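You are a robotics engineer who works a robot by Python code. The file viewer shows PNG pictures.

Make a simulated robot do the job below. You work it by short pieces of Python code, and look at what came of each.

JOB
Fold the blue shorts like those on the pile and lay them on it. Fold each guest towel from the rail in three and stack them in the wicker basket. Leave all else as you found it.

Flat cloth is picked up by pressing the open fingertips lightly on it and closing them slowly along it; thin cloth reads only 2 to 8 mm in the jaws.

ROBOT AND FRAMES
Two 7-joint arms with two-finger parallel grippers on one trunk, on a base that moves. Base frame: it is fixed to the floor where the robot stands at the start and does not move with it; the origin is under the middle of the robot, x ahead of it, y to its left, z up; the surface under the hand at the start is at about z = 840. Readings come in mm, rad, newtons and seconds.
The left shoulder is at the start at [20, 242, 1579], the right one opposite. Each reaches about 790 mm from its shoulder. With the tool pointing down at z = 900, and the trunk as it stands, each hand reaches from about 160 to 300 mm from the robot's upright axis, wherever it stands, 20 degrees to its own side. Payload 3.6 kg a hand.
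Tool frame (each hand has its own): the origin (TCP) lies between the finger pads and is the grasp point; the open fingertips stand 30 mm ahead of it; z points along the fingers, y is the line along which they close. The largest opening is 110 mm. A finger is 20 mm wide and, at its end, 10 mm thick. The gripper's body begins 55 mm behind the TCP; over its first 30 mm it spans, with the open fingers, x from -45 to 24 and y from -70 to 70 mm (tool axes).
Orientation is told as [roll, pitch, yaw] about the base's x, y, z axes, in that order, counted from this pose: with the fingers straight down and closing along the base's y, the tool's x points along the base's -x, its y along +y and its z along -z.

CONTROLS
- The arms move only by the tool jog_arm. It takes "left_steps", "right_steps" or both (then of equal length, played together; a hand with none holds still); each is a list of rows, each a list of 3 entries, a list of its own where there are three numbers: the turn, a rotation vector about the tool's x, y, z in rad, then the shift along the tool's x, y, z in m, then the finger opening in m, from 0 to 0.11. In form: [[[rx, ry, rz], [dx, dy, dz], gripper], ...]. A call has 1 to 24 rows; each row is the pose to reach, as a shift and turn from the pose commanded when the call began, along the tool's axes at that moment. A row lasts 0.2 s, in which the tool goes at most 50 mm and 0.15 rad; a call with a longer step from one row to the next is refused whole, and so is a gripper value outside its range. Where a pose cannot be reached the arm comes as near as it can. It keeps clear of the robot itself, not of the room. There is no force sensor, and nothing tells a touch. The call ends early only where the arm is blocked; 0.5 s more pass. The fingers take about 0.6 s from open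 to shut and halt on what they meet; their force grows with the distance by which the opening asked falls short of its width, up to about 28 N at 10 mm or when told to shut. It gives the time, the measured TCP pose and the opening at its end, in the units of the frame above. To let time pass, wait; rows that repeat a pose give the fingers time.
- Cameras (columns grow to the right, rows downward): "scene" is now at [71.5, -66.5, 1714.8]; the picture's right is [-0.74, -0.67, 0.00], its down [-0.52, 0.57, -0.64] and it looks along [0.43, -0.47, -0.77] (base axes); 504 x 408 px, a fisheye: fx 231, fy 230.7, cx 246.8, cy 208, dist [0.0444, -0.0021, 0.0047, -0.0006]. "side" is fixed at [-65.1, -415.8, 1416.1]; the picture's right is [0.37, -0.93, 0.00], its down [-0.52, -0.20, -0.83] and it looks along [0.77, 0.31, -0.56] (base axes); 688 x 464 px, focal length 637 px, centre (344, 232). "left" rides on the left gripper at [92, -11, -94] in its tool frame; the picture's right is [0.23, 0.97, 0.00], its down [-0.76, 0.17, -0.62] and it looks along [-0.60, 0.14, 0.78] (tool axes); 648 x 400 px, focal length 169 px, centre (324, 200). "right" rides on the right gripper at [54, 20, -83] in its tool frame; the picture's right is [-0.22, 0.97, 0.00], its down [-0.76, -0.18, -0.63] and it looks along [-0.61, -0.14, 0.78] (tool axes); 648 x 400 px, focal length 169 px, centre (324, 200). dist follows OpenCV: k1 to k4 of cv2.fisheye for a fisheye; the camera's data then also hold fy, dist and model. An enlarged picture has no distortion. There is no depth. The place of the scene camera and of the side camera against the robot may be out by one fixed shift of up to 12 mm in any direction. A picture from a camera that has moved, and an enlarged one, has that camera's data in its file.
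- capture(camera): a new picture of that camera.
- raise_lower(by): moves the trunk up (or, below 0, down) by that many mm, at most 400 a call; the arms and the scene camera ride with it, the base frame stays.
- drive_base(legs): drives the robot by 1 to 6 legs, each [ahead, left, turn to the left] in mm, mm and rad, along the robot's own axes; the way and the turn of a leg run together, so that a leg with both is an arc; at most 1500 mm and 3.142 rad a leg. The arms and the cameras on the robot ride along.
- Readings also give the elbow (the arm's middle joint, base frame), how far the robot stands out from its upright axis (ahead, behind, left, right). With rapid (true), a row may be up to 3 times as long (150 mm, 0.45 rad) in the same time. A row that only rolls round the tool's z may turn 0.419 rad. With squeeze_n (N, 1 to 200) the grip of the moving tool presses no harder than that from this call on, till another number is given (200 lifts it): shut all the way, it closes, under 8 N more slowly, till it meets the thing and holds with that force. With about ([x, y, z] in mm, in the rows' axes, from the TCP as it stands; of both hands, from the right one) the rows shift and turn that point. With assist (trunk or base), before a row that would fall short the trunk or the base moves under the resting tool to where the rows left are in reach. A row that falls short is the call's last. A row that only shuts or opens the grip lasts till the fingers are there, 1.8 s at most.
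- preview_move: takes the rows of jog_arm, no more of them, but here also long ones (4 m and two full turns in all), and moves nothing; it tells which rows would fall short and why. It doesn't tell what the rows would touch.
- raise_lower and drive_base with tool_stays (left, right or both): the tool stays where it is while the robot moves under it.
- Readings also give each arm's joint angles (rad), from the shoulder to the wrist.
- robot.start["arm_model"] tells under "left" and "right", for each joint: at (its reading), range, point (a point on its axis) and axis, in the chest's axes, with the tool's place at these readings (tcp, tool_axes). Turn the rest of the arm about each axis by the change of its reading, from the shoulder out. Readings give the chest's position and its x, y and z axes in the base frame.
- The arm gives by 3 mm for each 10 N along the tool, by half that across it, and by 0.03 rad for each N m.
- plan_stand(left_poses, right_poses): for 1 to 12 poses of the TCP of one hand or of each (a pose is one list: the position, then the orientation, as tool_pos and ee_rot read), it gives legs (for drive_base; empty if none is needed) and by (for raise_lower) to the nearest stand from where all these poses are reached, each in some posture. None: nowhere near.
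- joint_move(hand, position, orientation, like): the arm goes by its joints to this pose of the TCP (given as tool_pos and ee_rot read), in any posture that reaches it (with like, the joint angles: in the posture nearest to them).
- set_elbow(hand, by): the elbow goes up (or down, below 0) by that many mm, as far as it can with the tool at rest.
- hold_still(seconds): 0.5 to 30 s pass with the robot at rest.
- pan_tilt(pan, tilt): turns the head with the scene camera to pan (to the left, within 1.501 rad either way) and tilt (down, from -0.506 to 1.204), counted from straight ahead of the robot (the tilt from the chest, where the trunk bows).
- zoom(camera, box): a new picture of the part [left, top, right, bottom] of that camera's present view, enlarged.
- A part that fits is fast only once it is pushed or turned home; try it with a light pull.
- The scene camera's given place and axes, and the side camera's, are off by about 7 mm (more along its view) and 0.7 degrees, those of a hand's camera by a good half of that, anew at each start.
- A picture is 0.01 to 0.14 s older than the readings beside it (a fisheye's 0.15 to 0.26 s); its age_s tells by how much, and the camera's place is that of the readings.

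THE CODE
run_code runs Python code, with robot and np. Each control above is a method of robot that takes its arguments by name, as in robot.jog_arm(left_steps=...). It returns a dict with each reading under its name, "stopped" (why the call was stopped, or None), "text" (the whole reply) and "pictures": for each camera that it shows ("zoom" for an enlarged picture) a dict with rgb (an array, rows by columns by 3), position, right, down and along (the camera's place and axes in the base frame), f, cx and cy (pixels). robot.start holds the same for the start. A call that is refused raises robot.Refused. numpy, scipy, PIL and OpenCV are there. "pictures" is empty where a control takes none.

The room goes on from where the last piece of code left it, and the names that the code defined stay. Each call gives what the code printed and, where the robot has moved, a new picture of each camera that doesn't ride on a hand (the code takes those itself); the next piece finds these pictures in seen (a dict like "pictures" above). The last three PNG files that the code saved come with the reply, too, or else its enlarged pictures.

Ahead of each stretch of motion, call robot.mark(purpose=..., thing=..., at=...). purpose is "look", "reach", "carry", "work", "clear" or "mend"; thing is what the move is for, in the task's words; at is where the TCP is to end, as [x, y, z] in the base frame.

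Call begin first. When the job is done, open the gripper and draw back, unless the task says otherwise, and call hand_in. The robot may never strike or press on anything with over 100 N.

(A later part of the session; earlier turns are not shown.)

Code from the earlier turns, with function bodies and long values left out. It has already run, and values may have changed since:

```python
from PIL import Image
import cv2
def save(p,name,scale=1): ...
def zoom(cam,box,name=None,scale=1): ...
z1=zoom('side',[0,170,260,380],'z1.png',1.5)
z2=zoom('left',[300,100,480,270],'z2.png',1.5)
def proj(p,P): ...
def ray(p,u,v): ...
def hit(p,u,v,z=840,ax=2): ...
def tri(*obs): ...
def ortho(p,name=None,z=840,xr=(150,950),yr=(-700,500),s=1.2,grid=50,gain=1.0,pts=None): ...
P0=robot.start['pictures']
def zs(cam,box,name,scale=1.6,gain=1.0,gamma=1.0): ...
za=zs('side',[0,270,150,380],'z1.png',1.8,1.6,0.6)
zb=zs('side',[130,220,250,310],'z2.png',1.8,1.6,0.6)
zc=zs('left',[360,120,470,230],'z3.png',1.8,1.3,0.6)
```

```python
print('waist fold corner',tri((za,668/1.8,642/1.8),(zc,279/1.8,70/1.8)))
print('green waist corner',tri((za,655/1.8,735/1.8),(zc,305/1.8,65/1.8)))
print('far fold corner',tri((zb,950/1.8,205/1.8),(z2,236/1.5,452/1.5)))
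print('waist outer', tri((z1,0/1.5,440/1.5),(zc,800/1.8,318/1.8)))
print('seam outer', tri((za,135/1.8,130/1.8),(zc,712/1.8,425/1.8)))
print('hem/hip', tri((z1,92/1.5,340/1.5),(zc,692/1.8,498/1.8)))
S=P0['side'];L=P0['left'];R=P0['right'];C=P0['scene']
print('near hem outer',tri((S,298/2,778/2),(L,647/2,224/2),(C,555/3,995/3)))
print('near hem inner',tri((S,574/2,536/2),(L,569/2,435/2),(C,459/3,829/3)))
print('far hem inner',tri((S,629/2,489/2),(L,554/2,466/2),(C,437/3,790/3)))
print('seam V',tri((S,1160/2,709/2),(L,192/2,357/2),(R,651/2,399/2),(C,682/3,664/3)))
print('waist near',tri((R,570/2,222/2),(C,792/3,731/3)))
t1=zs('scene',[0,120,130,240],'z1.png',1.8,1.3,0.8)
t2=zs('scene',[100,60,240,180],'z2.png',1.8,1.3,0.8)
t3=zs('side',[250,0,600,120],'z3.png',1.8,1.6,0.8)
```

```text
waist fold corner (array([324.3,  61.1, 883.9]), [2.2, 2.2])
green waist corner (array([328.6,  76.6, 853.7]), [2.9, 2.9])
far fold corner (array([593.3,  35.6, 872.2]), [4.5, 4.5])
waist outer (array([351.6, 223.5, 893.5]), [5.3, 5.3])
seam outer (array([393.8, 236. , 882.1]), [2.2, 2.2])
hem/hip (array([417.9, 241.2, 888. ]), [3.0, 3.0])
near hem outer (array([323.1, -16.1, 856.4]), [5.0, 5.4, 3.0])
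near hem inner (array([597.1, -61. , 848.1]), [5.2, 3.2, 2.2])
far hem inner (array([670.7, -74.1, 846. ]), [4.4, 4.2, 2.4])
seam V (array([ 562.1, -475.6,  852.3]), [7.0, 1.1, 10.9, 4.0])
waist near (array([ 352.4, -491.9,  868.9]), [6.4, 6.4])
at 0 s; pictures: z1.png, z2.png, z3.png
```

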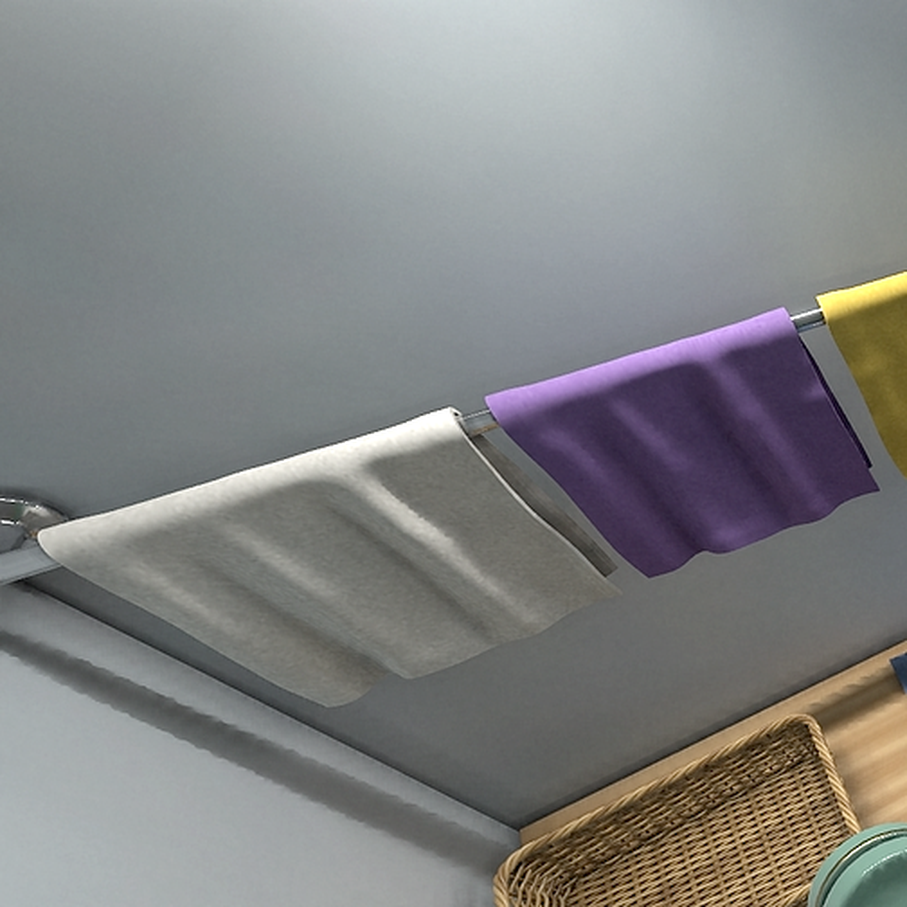

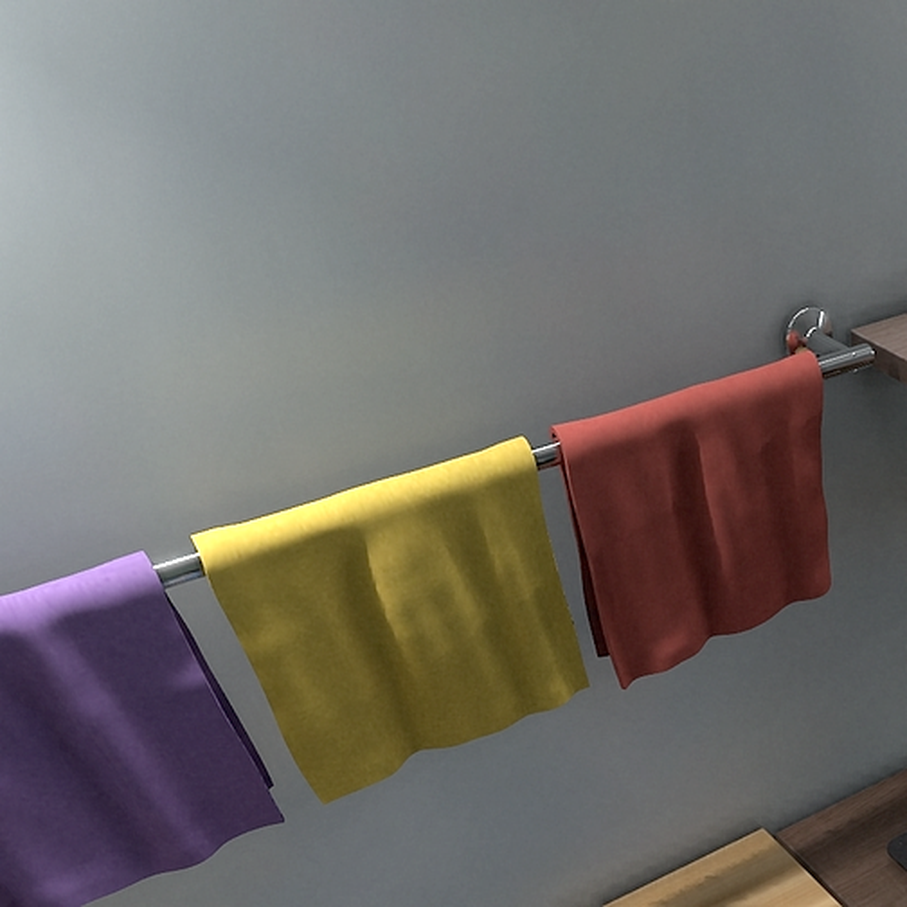

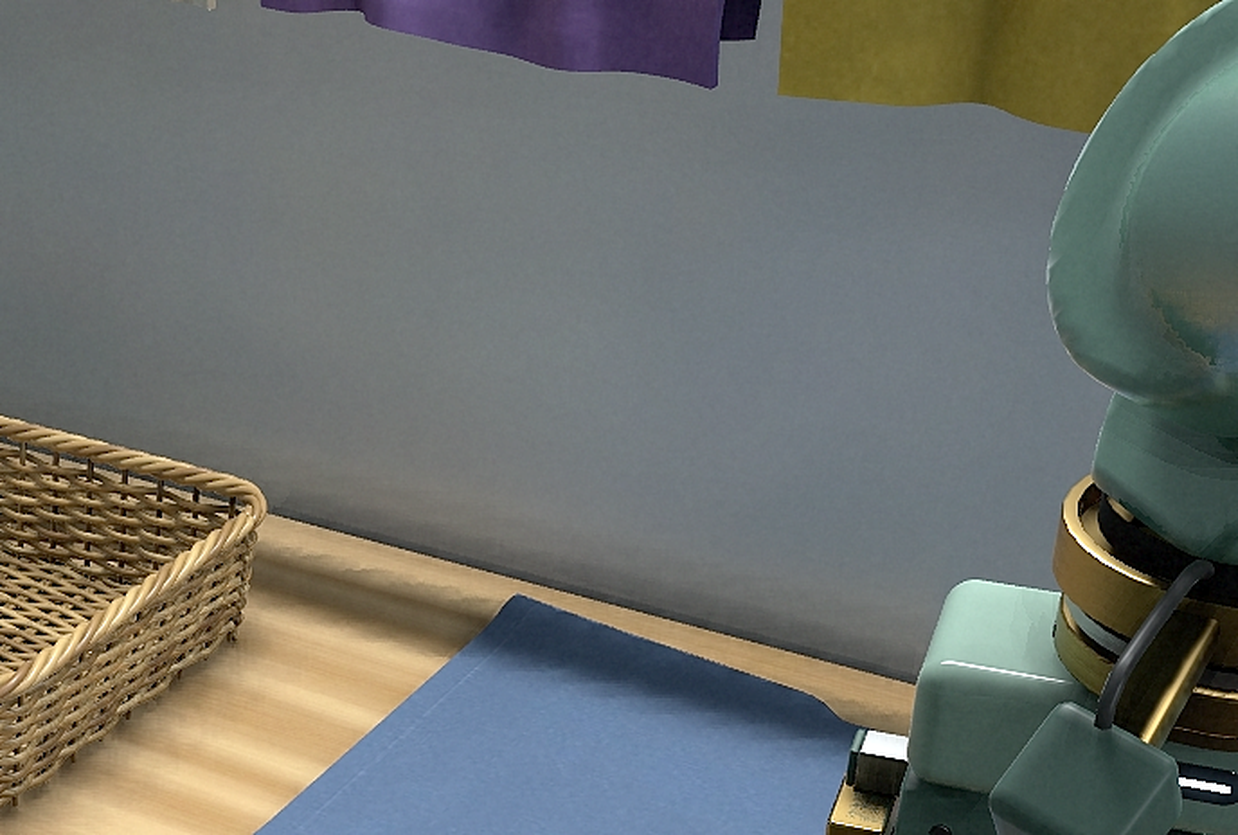

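```python
k=1.8
print('purple BR',tri((t3,717/k,87/k),(t2,285/k,822/k)),tri((t3,717/k,87/k),(t1,879/k,490/k)))
print('purple back BR',tri((t3,755/k,39/k),(t2,273/k,787/k)))
print('purple BL',tri((t3,261/k,7/k),(t1,650/k,577/k)))
print('yellow BL',tri((t3,778/k,95/k),(t2,324/k,803/k)))
print('white BR',tri((t3,214/k,9/k),(t1,620/k,594/k)))
print('table far R', hit(C,633/3,521/3),hit(L,181/2,500/2),hit(t2,763/k,829/k))
print('table near R', hit(C,887/3,774/3))
print('table near L', hit(L,991/2,369/2))
print('table far L', hit(t1,519/k,829/k))
print('table far edge side', hit(t3,270/k,515/k),hit(t3,910/k,684/k))
ortho(C,'o2.png',gain=1.4,xr=(150,1150),yr=(-800,500),s=1.0);
ortho(R,'o3.png',gain=1.,xr=(150,950),yr=(-800,400),s=1.0);
b=zs('side',[100,90,340,240],'z3.png',1.8,1.3,0.8)
```

```text
purple BR (array([ 879.8, -211.5, 1143.5]), [4.9, 4.9]) (array([ 882.6, -211.2, 1143. ]), [4.6, 4.6])
purple back BR (array([ 903.3, -221. , 1158.4]), [4.7, 4.7])
purple BL (array([ 919.5,   10.7, 1147.9]), [2.8, 2.8])
yellow BL (array([ 872. , -240.2, 1146.4]), [3.1, 3.1])
white BR (array([ 927.2,   39.2, 1141.9]), [4.0, 4.0])
table far R [ 882.21994214 -651.867437    840.        ] [ 898.80117833 -671.35148567  840.        ] [ 880.3882573 -649.0732181  840.       ]
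table near R [ 219.27448198 -537.47526872  840.        ]
table near L [378.5252312 415.9083645 840.       ]
table far L [1044.54696845  307.63151158  840.        ]
table far edge side [1016.82562554   50.01419631  840.        ] [ 958.15401203 -325.40506469  840.        ]
at 0 s; pictures: o2.png, o3.png, z3.png
```

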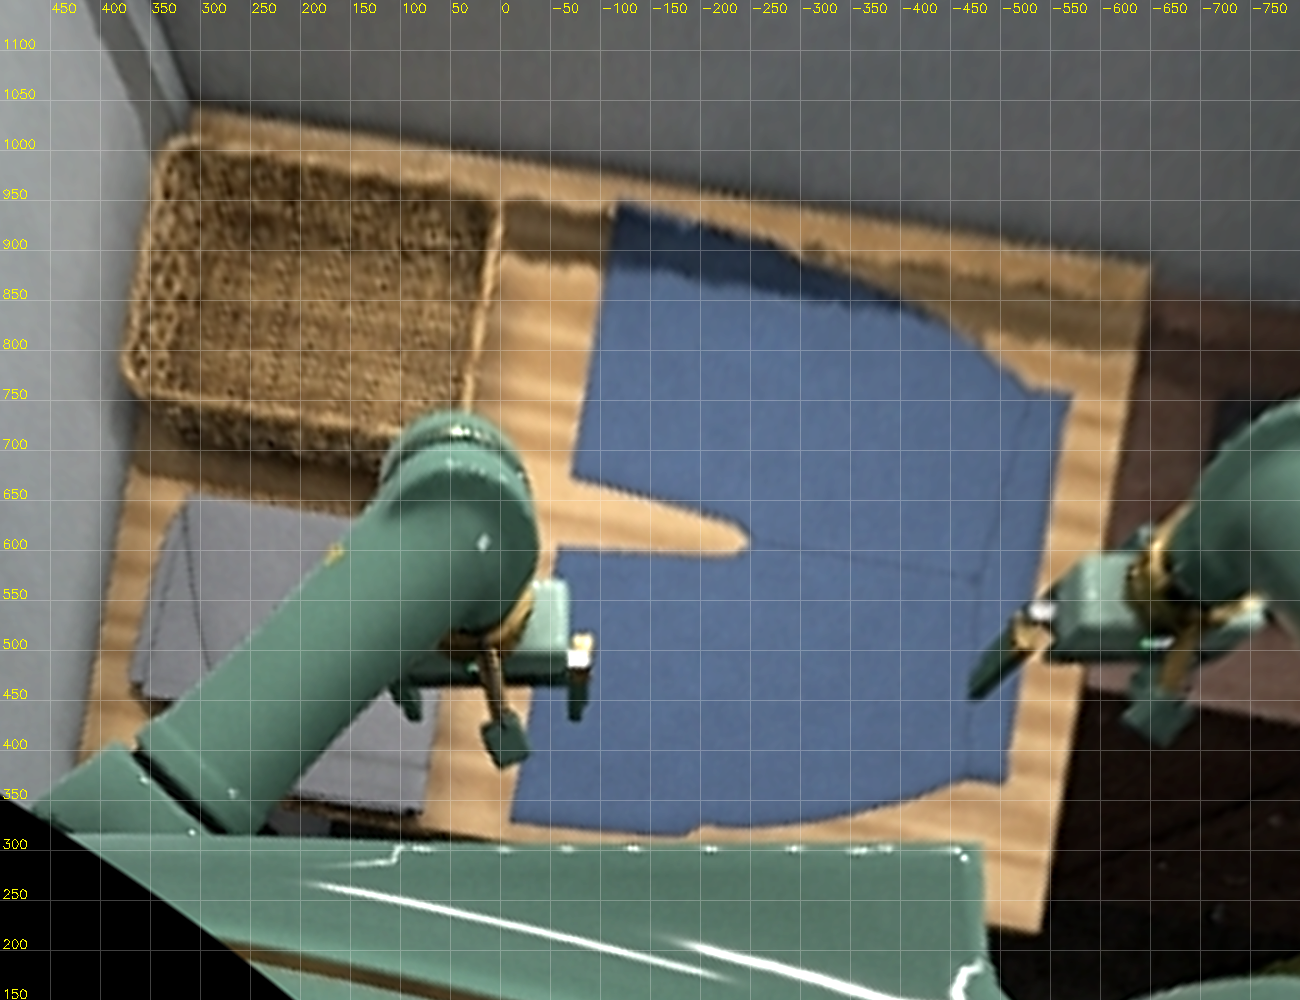

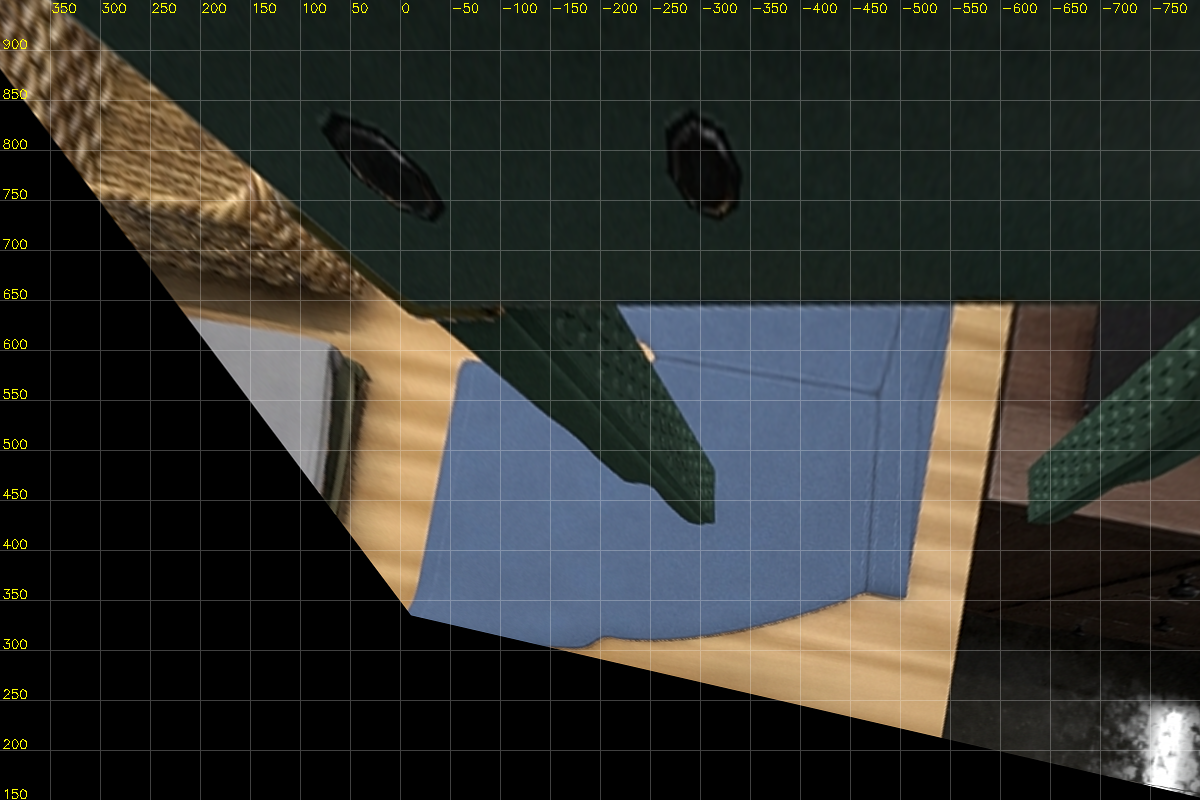

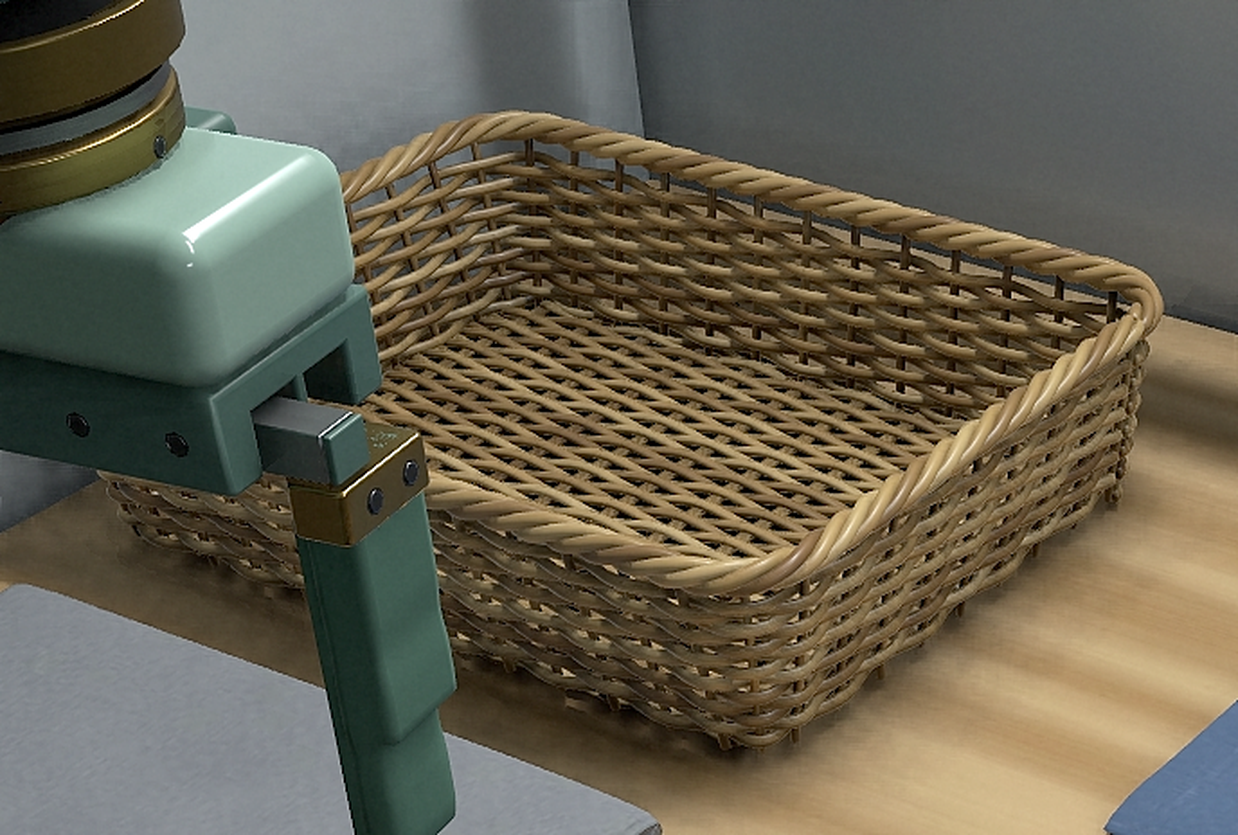

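```python
TH=np.radians(-9.45)
U=np.array([np.cos(TH),np.sin(TH),0]);V=np.array([-np.sin(TH),np.cos(TH),0]);Z=np.array([0,0,1.])
RT=np.stack([U,V,Z],1)
def W(p): return RT@np.asarray(p,float)      # table -> base
def T(p): return (RT.T@np.asarray(p,float)).round(1)    # base -> table
def hitu(p,u,v,U0):
    o,d=ray(p,u,v); t=(U0-o@U)/(d@U); return T(o+t*d)
for n,p,u,v in [('white TL',t1,40,540),('white TR',t1,460,415),('purple TL',t1,487,402),('purple TR',t1,787,315),('yellow TL',t2,193,542),('yellow TR',t2,526,442),('red TL',t2,555,432),('red TR',t2,816,358),('rail',t2,178,570),('rail end',t2,872,355)]:
    print(n,hitu(p,u/k,v/k,913))
for n,p,u,v in [('white BL',t1,328,706),('white BR',t1,620,594),('purple BL',t1,650,577),('purple BR',t1,879,490),('yellow BL',t2,324,803),('yellow BR',t2,589,686),('red BL',t2,624,689),('red BR',t2,830,593)]:
    print(n,hitu(p,u/k,v/k,903))
print('mount',hitu(t2,810/k,330/k,982))
bs=zs('scene',[40,220,140,320],'z1.png',1.8,1.3,0.8)
zl=zs('left',[220,0,460,130],'z2.png',1.8,1.8,0.6)
print(robot.plan_stand(left_poses=[[*W([800,400,880]),0,0,TH]],right_poses=[[*W([800,190,880]),0,0,TH]])['text'])
print(robot.plan_stand(left_poses=[[*W([900,0,870]),0,0,TH]],right_poses=[[*W([800,-400,870]),0,0,TH]])['text'])
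print(robot.plan_stand(left_poses=[[*W([600,0,300]),0,0,TH]])['text'])
```

```text
white TL [ 913.   409.7 1344.8]
white TR [ 913.   178.1 1343.2]
purple TL [ 913.   157.9 1346.7]
purple TR [ 913.   -69.5 1343.8]
yellow TL [ 913.   -98.9 1347.6]
yellow TR [ 913.  -327.6 1347.4]
red TL [ 913.  -350.5 1348.3]
red TR [ 913.  -579.3 1344.9]
rail [ 913.   -83.  1333.9]
rail end [ 913.  -634.7 1334.3]
white BL [ 903.   410.8 1147.9]
white BR [ 903.   192.4 1141.7]
purple BL [ 903.   163.  1146.8]
purple BR [ 903.   -60.6 1140.3]
yellow BL [ 903.   -92.  1141.1]
yellow BR [ 903.  -320.1 1149.5]
red BL [ 903.  -349.4 1133.8]
red BR [ 903.  -567.9 1145.4]
mount [ 982.  -619.  1337.6]
legs: None
by: None
legs: None
by: None
legs: [[0.0, -75.0, 0.0], [0.0, 0.0, -1.047]]
by: -600.0
at 0 s; pictures: scene, side, z1.png, z2.png
```

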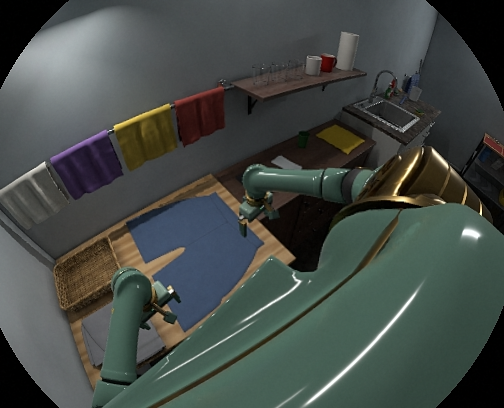

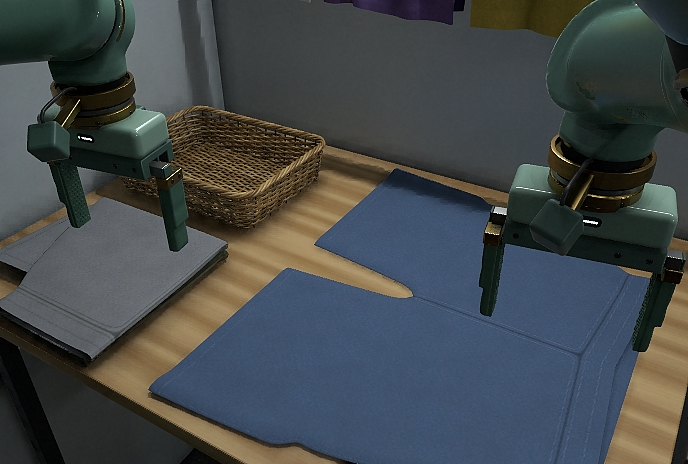

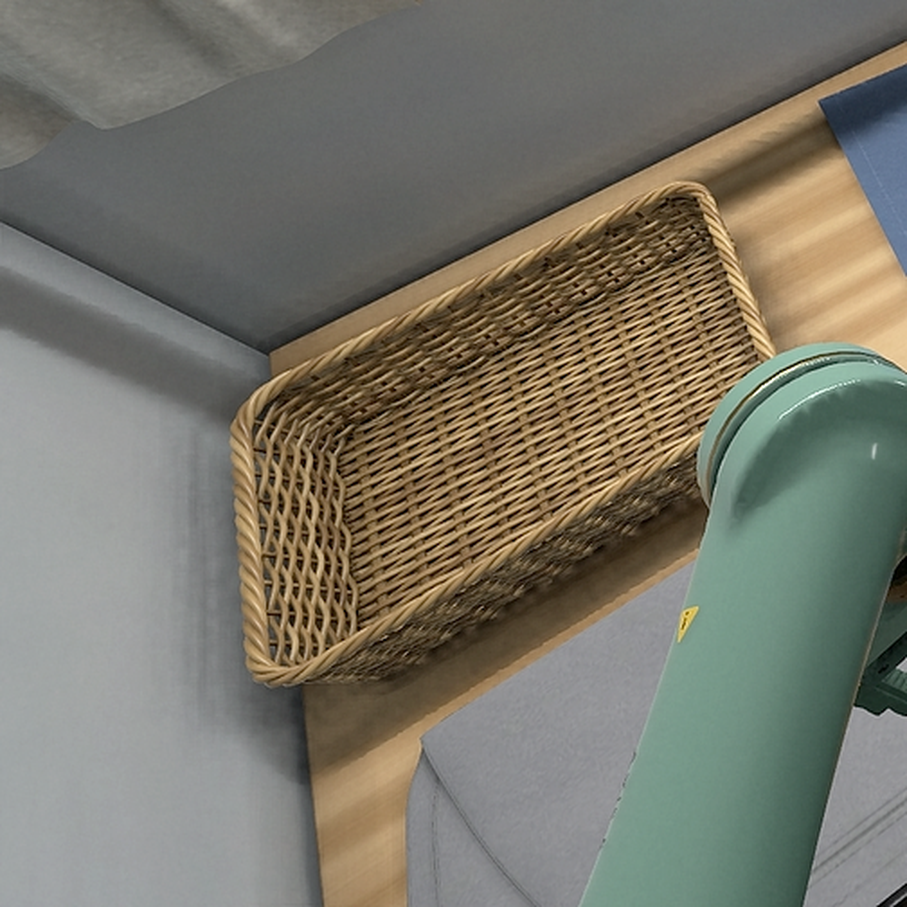

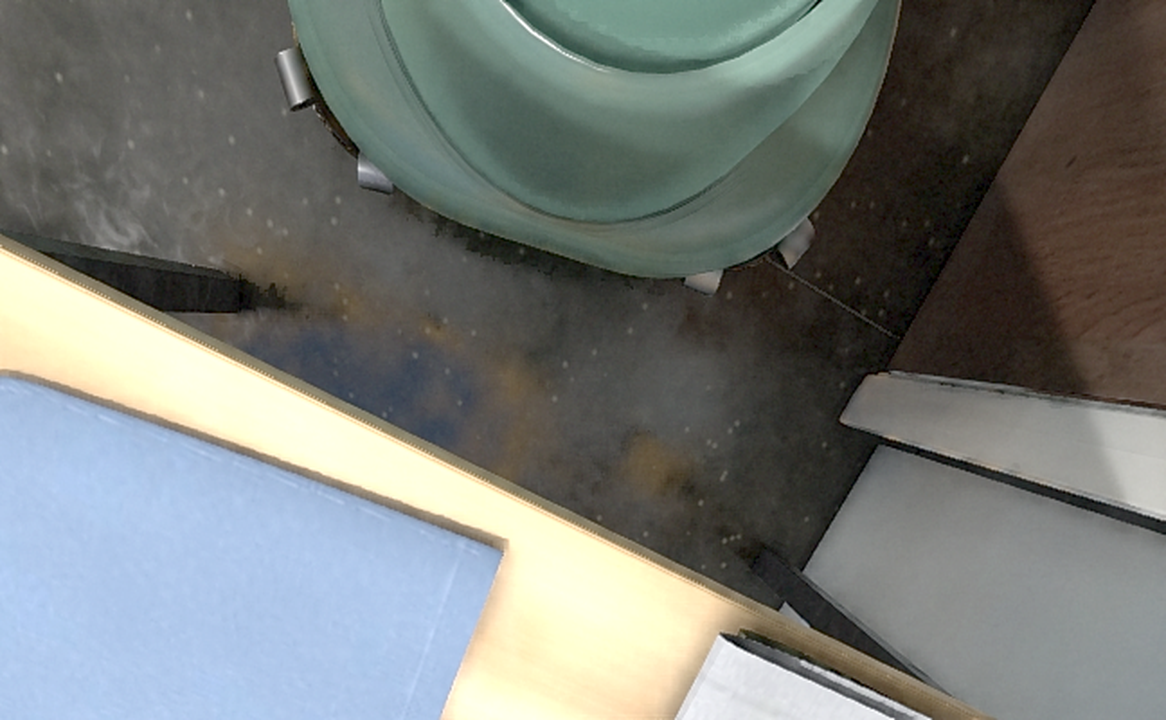

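```python
for z in (1100,870,600,400):
    for x in (400,500,600,650,700,750,800,900):
        r=robot.plan_stand(left_poses=[[x,242,z,0,0,0]],right_poses=[[x,-242,z,0,0,0]])
        print(z,x,r.get('legs'),r.get('by'))
r=robot.preview_move(left_steps=[[[0,0,0],[-0.4,0.2,0.21],0.11]])
print(r['text'])
```

```text
1100 400 [] 0.0
1100 500 [] -200.0
1100 600 [[150.0, 0.0, 0.0]] -100.0
1100 650 [[150.0, 0.0, 0.0]] -200.0
1100 700 [[225.0, 0.0, 0.0]] -300.0
1100 750 [[225.0, 0.0, 0.0]] -300.0
1100 800 [[225.0, 0.0, 0.0]] -300.0
1100 900 None None
870 400 [] -300.0
870 500 [] -400.0
870 600 [[75.0, 0.0, 0.0]] -400.0
870 650 [[75.0, 0.0, 0.0]] -500.0
870 700 [[225.0, 0.0, 0.0]] -300.0
870 750 [[225.0, 0.0, 0.0]] -300.0
870 800 [[225.0, 0.0, 0.0]] -300.0
870 900 None None
600 400 [] -500.0
600 500 [] -500.0
600 600 [] -600.0
600 650 [] -600.0
600 700 [] -600.0
600 750 None None
600 800 None None
600 900 None None
400 400 [] -600.0
400 500 [] -600.0
400 600 None None
400 650 None None
400 700 None None
400 750 None None
400 800 None None
400 900 None None
left hand would fall short: row 1 (row 1: the arm is stretched; short by 359.0 mm and 0.0 rad; the last pose is in reach with the trunk moved by -600.0 mm; with assist the robot looks for a place from which the rows are in reach)
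at 0 s; pictures: scene, side
```

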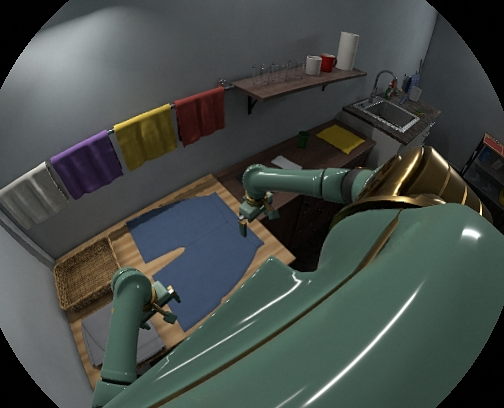

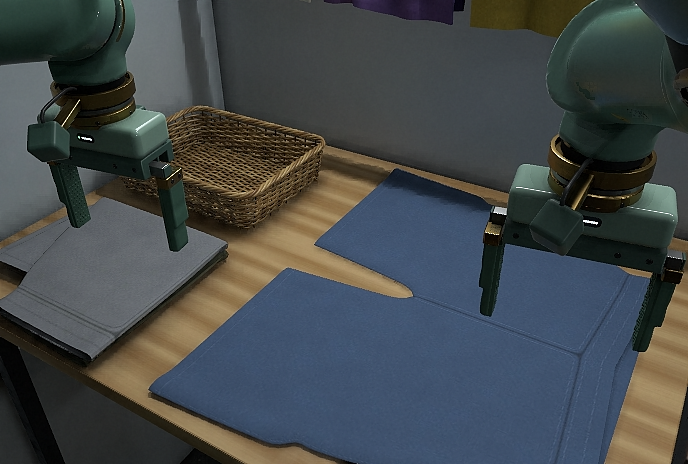

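```python
import re
from scipy.spatial.transform import Rotation as Rot
R0=np.array([[-1,0,0],[0,1,0],[0,0,-1.]])
def Rrpy(rpy): return Rot.from_euler('xyz',rpy).as_matrix()@R0
st=robot.start
def prev_pose(side,p,Rm,st):
    p0=np.array(st[side+'_tool_pos']);Rc=Rrpy(st[side+'_ee_rot'])
    row=[list(Rot.from_matrix(Rc.T@Rm).as_rotvec()),list(Rc.T@(np.array(p)-p0)/1000),0.11]
    return robot.preview_move(**{side+'_steps':[row]})['text']
for z in (1300,1100,1000,870,700,500):
    out=[]
    for x in (450,500,550,600,640,680,720,760,800,840,880,920):
        t=prev_pose('left',[x,242,z],R0,st)
        m=re.search(r'trunk moved by (-?[\d.]+)',t)
        m2=re.search(r'base',t)
        out.append((x,m.group(1) if m else ('base' if m2 else 'ok' if 'short' not in t else 'no')))
    print(z,out)
print(t)
```

```text
1300 [(450, 'ok'), (500, 'ok'), (550, 'ok'), (600, 'ok'), (640, 'base'), (680, '-150.0'), (720, 'base'), (760, 'base'), (800, 'base'), (840, 'base'), (880, '-150.0'), (920, 'base')]
1100 [(450, 'ok'), (500, 'ok'), (550, 'ok'), (600, '-150.0'), (640, '-250.0'), (680, '-300.0'), (720, '-150.0'), (760, '-150.0'), (800, '-300.0'), (840, '-150.0'), (880, '-300.0'), (920, 'base')]
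1000 [(450, 'ok'), (500, '-100.0'), (550, '-200.0'), (600, '-300.0'), (640, '-300.0'), (680, '-400.0'), (720, '-600.0'), (760, '-300.0'), (800, '-300.0'), (840, '-300.0'), (880, '-300.0'), (920, '-150.0')]
870 [(450, '-200.0'), (500, '-250.0'), (550, '-300.0'), (600, '-400.0'), (640, '-450.0'), (680, '-550.0'), (720, '-650.0'), (760, '-650.0'), (800, '-300.0'), (840, '-300.0'), (880, '-150.0'), (920, '-300.0')]
700 [(450, '-300.0'), (500, '-350.0'), (550, '-400.0'), (600, '-450.0'), (640, '-500.0'), (680, '-550.0'), (720, '-650.0'), (760, '-650.0'), (800, '-300.0'), (840, '-300.0'), (880, '-300.0'), (920, '-300.0')]
500 [(450, '-500.0'), (500, '-500.0'), (550, '-550.0'), (600, '-600.0'), (640, '-600.0'), (680, '-650.0'), (720, '-650.0'), (760, 'no'), (800, 'no'), (840, 'no'), (880, 'no'), (920, 'no')]
left hand would fall short: row 1 (row 1: the arm is stretched; short by 739.0 mm and 0.0 rad; no clear posture reaches the last pose from here; with assist the robot looks for a place from which the rows are in reach)
at 0 s; pictures: scene, side
```

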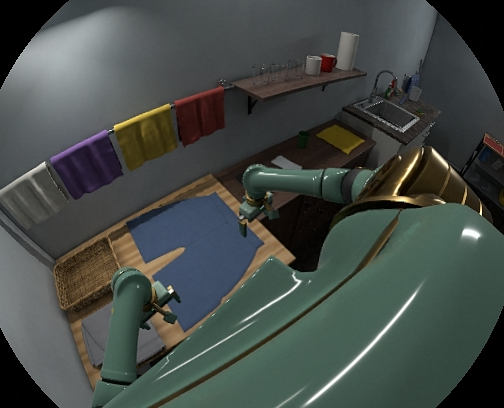

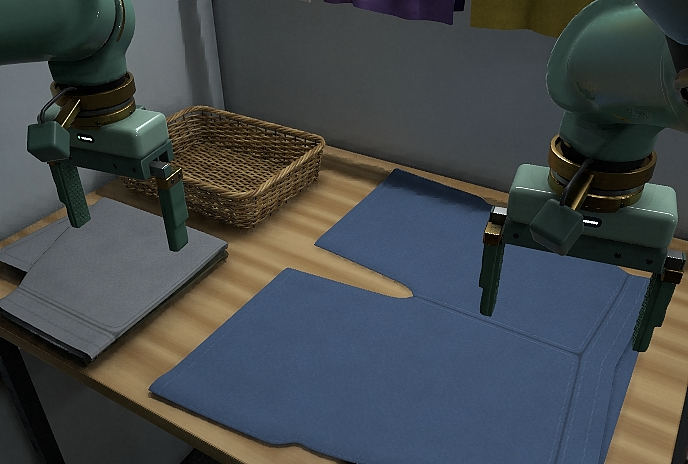

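```python
print('legs',T(hit(zl,245/k,295/k,0)),T(hit(zl,760/k,560/k,0)),'door frame',T(hit(zl,842/k,420/k,0)),T(hit(zl,875/k,375/k,0)),'wall',T(hit(zl,1090/k,5/k,0)))
st=dict(robot.start)
def upd(r,show=True):
    for kk,v in r.items():
        if kk not in ('pictures','text'): st[kk]=v
    if show: rep(r)
    return r
def rep(r=None):
    if r is not None and r.get('stopped'): print('STOPPED',r['stopped'])
    x,y,h=st['robot x, y, heading']
    print('t',st['clock'],'base',T([x,y,0])[:2],round(np.degrees(h-TH),1),'chest',T(st['chest position']),'pitch',round(np.degrees(np.arcsin(-st['chest axes'][0][2])),1),'out',st['stands out'])
    for s in ('left','right'):
        Rm=RT.T@Rrpy(st[s+'_ee_rot'])
        print(' ',s,T(st[s+'_tool_pos']),'z',Rm[:,2].round(2),'y',Rm[:,1].round(2),'open',st[s+'_opening'],'elbow',T(st[s+'_elbow']),'q',np.round(st[s+'_joint angles'],2))
def leg_to(u,v,hd):
    x,y,h=st['robot x, y, heading']
    d=W([u,v,0])[:2]-np.array([x,y]); th=(TH+np.radians(hd))-h
    db=np.array([[np.cos(h),np.sin(h)],[-np.sin(h),np.cos(h)]])@d
    if abs(th)>1e-6:
        Vm=np.array([[np.sin(th),-(1-np.cos(th))],[1-np.cos(th),np.sin(th)]])/th
        db=np.linalg.solve(Vm,db)
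    return [float(db[0]),float(db[1]),float(th)]
lg=leg_to(40,-190,0);print(lg)
robot.mark(purpose='reach',thing='blue shorts',at=[345,-45,870])
r=upd(robot.drive_base(legs=[lg],tool_stays='both'))
r=upd(robot.pan_tilt(pan=0.0,tilt=0.75))
```

```text
legs [ 350.1 -259.2    0. ] [357.7 415.8   0. ] door frame [190.8 420.1   0. ] [140.3 428.5   0. ] wall [-168.6  433.7    0. ]
[22.067338497087892, -190.93207671667383, -0.16393361431346412]
t 4.6 base [  39.9 -179.7] -0.2 chest [  38.1 -179.9 1578.2] pitch 0.1 out [440.0, 300.0, 430.0, 440.0]
  left [ 347.1   48.3 1084. ] z [ 0. -0. -1.] y [-0.17  0.99 -0.  ] open 110.0 elbow [  88.4  180.9 1289.8] q [ 0.02  0.43 -0.46  1.8   1.03 -1.96  1.32]
  right [ 426.2 -369.4 1082.1] z [-0.01 -0.01 -1.  ] y [-0.16  0.99 -0.  ] open 110.0 elbow [ 202.8 -542.2 1327.8] q [ 0.46  0.47 -0.9   1.48  1.2  -1.77  1.11]
t 6.2 base [  39.9 -179.6] -0.2 chest [  38.3 -179.6 1578.2] pitch 0.1 out [450.0, 300.0, 430.0, 440.0]
  left [ 347.2   48.5 1083.9] z [ 0. -0. -1.] y [-0.17  0.99 -0.  ] open 110.0 elbow [  88.4  180.9 1289.8] q [ 0.02  0.43 -0.46  1.8   1.03 -1.96  1.32]
  right [ 426.4 -369.2 1082. ] z [-0.01 -0.01 -1.  ] y [-0.16  0.99 -0.  ] open 110.0 elbow [ 202.8 -542.2 1327.8] q [ 0.46  0.47 -0.9   1.48  1.2  -1.77  1.11]
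at 6 s; pictures: scene, side
```

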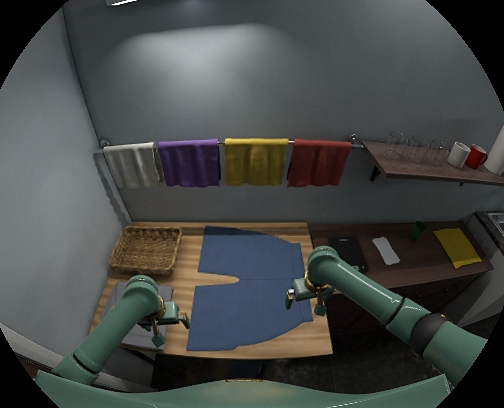

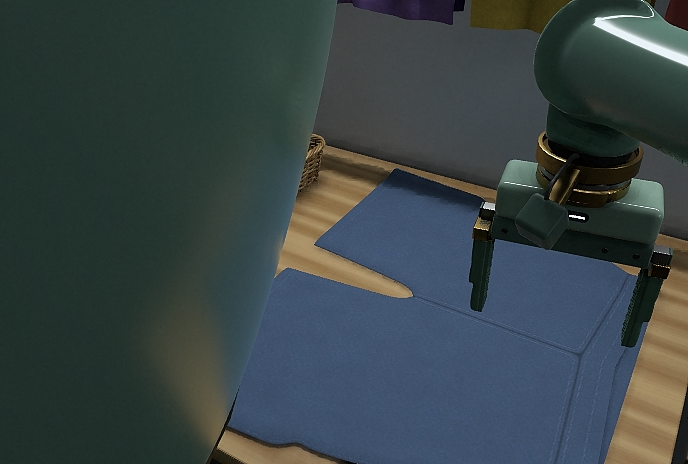

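```python
C1=seen['scene']
a=zs('scene',[90,300,350,408],'z1.png',2.2,2.5,0.6)
a2=zs('scene',[170,215,340,365],'z2.png',2.0,1.3,0.9)
def orthoT(p,name=None,z=840,ur=(250,1000),vr=(-550,500),s=1.3,grid=50,gain=1.0,pts=None,gamma=1.0):
    q=dict(p); 
    for kk in ('position','right','down','along'): q[kk]=RT.T@np.asarray(p[kk],float)
    if gamma!=1: q['rgb']=((np.asarray(p['rgb'])/255.)**gamma*255).astype(np.uint8)
    return ortho(q,name,z,ur,vr,s,grid,gain,pts)
orthoT(a2,'o1.png',z=848,ur=(250,1000),vr=(-550,150),s=1.5);
```

```text
at 6 s; pictures: z1.png, z2.png, o1.png
```

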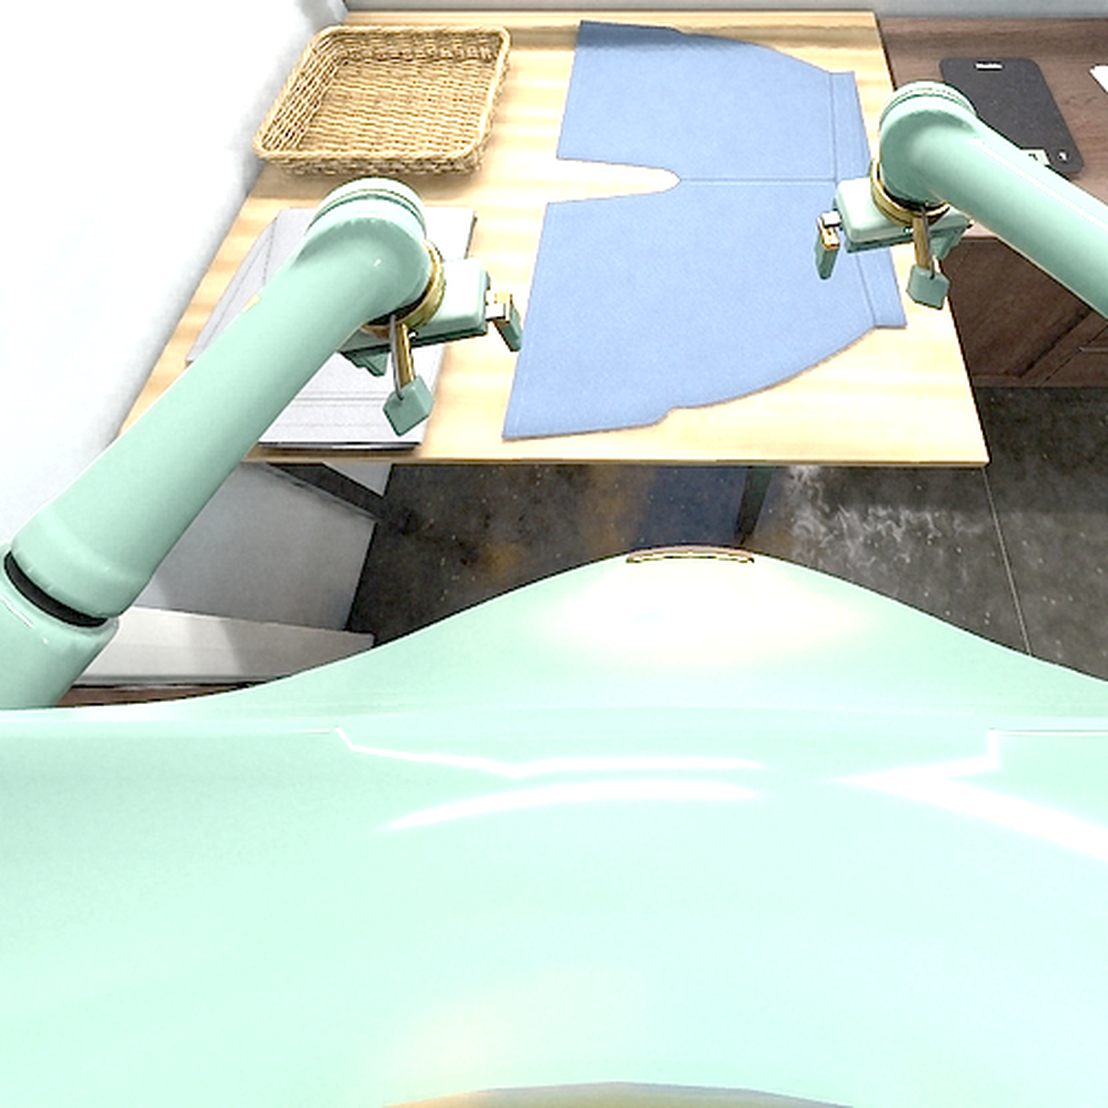

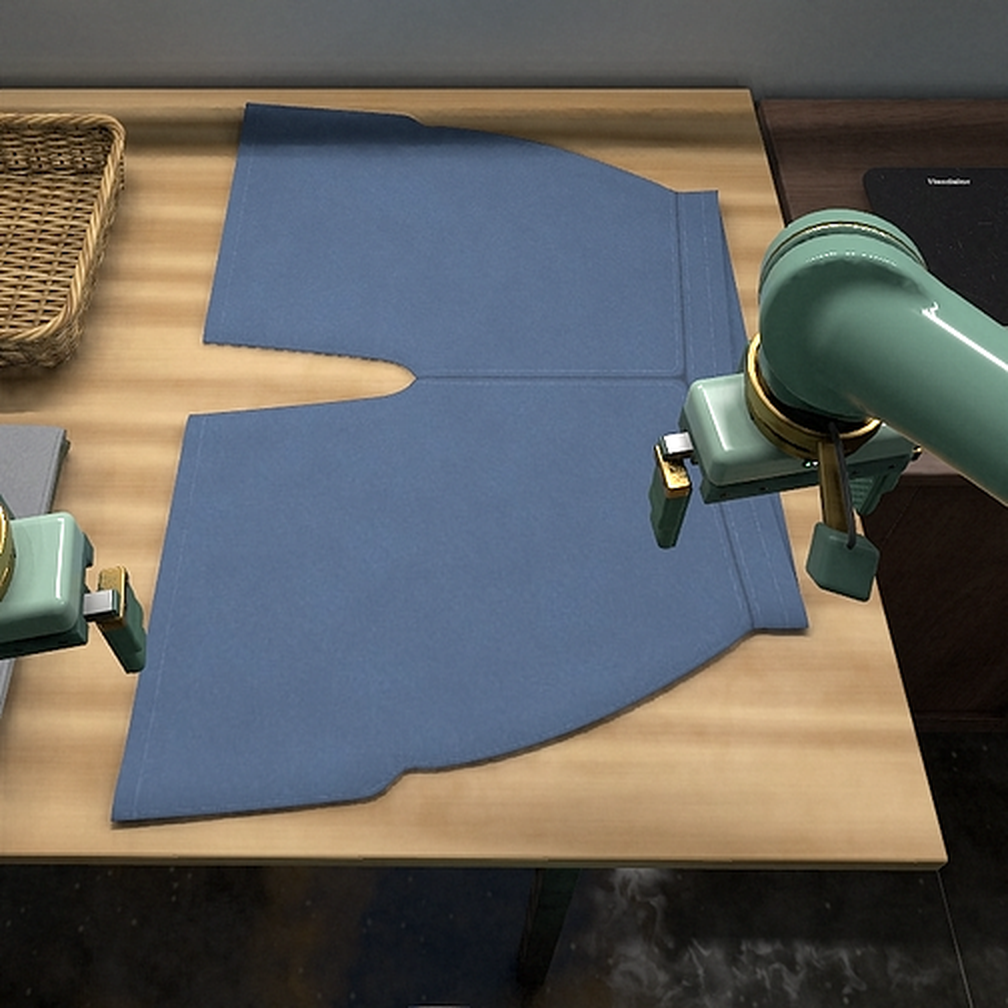

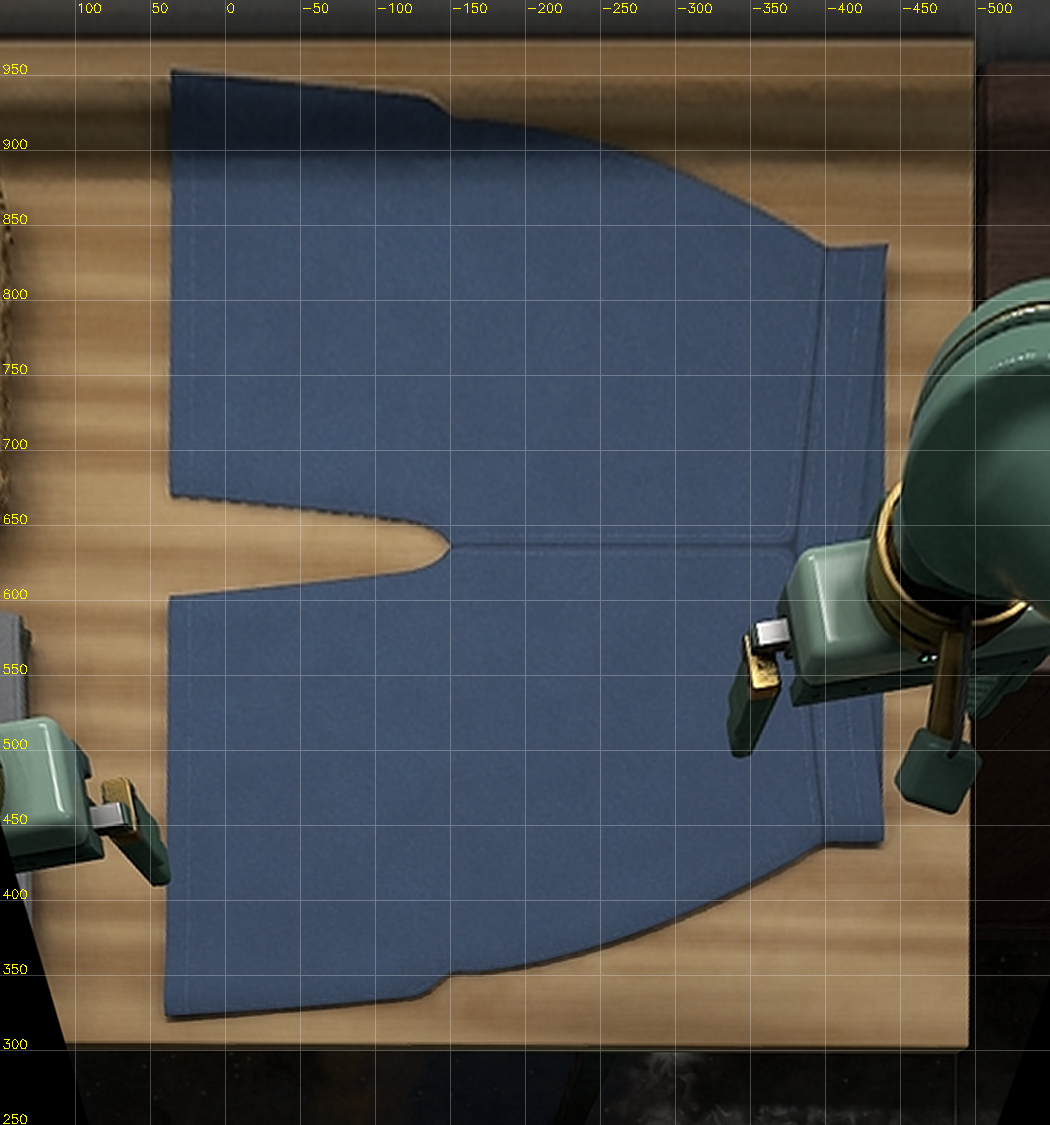

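```python
r=upd(robot.raise_lower(by=-300,tool_stays='both'))
print(r['text'])
```

```text
t 11.2 base [  39.9 -179.6] -0.2 chest [  65.  -179.7 1281. ] pitch 4.4 out [450.0, 300.0, 550.0, 510.0]
  left [ 347.5   48.6 1084.7] z [ 0.01 -0.01 -1.  ] y [-0.17  0.99 -0.01] open 110.0 elbow [ 252.   300.5 1165.1] q [ 0.95  0.93 -0.8   2.44  2.48 -2.59  2.54]
  right [ 426.5 -369.2 1082.6] z [-0.01 -0.01 -1.  ] y [-0.16  0.99 -0.  ] open 110.0 elbow [ 310.9 -618.2 1187. ] q [ 1.2   0.76 -1.06  2.11  2.33 -2.45  2.02]
clock: 11.2
left_tool_pos: [350.8, -9.1, 1084.7]
left_ee_rot: [-0.007, -0.004, 0.005]
left_opening: 110.0
left_joint angles: [0.949, 0.934, -0.805, 2.438, 2.485, -2.59, 2.545]
left_elbow: [297.9, 255.1, 1165.1]
right_tool_pos: [360.1, -434.2, 1082.6]
right_ee_rot: [-0.005, 0.01, -0.007]
right_opening: 110.0
right_joint angles: [1.197, 0.763, -1.058, 2.11, 2.334, -2.447, 2.025]
right_elbow: [205.2, -660.9, 1187.0]
trunk travel left (down, up): [-392.0, 372.0]
robot x, y, heading: [9.9, -183.7, -0.169]
stands out: [450.0, 300.0, 550.0, 510.0]
chest position: [34.6, -187.9, 1281.0]
chest axes: [[0.9838, -0.1624, -0.0764], [0.1629, 0.9866, 0.0], [0.0754, -0.0124, 0.9971]]
head pan, tilt: [0.0, 0.75]
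at 11 s; pictures: scene, side
```

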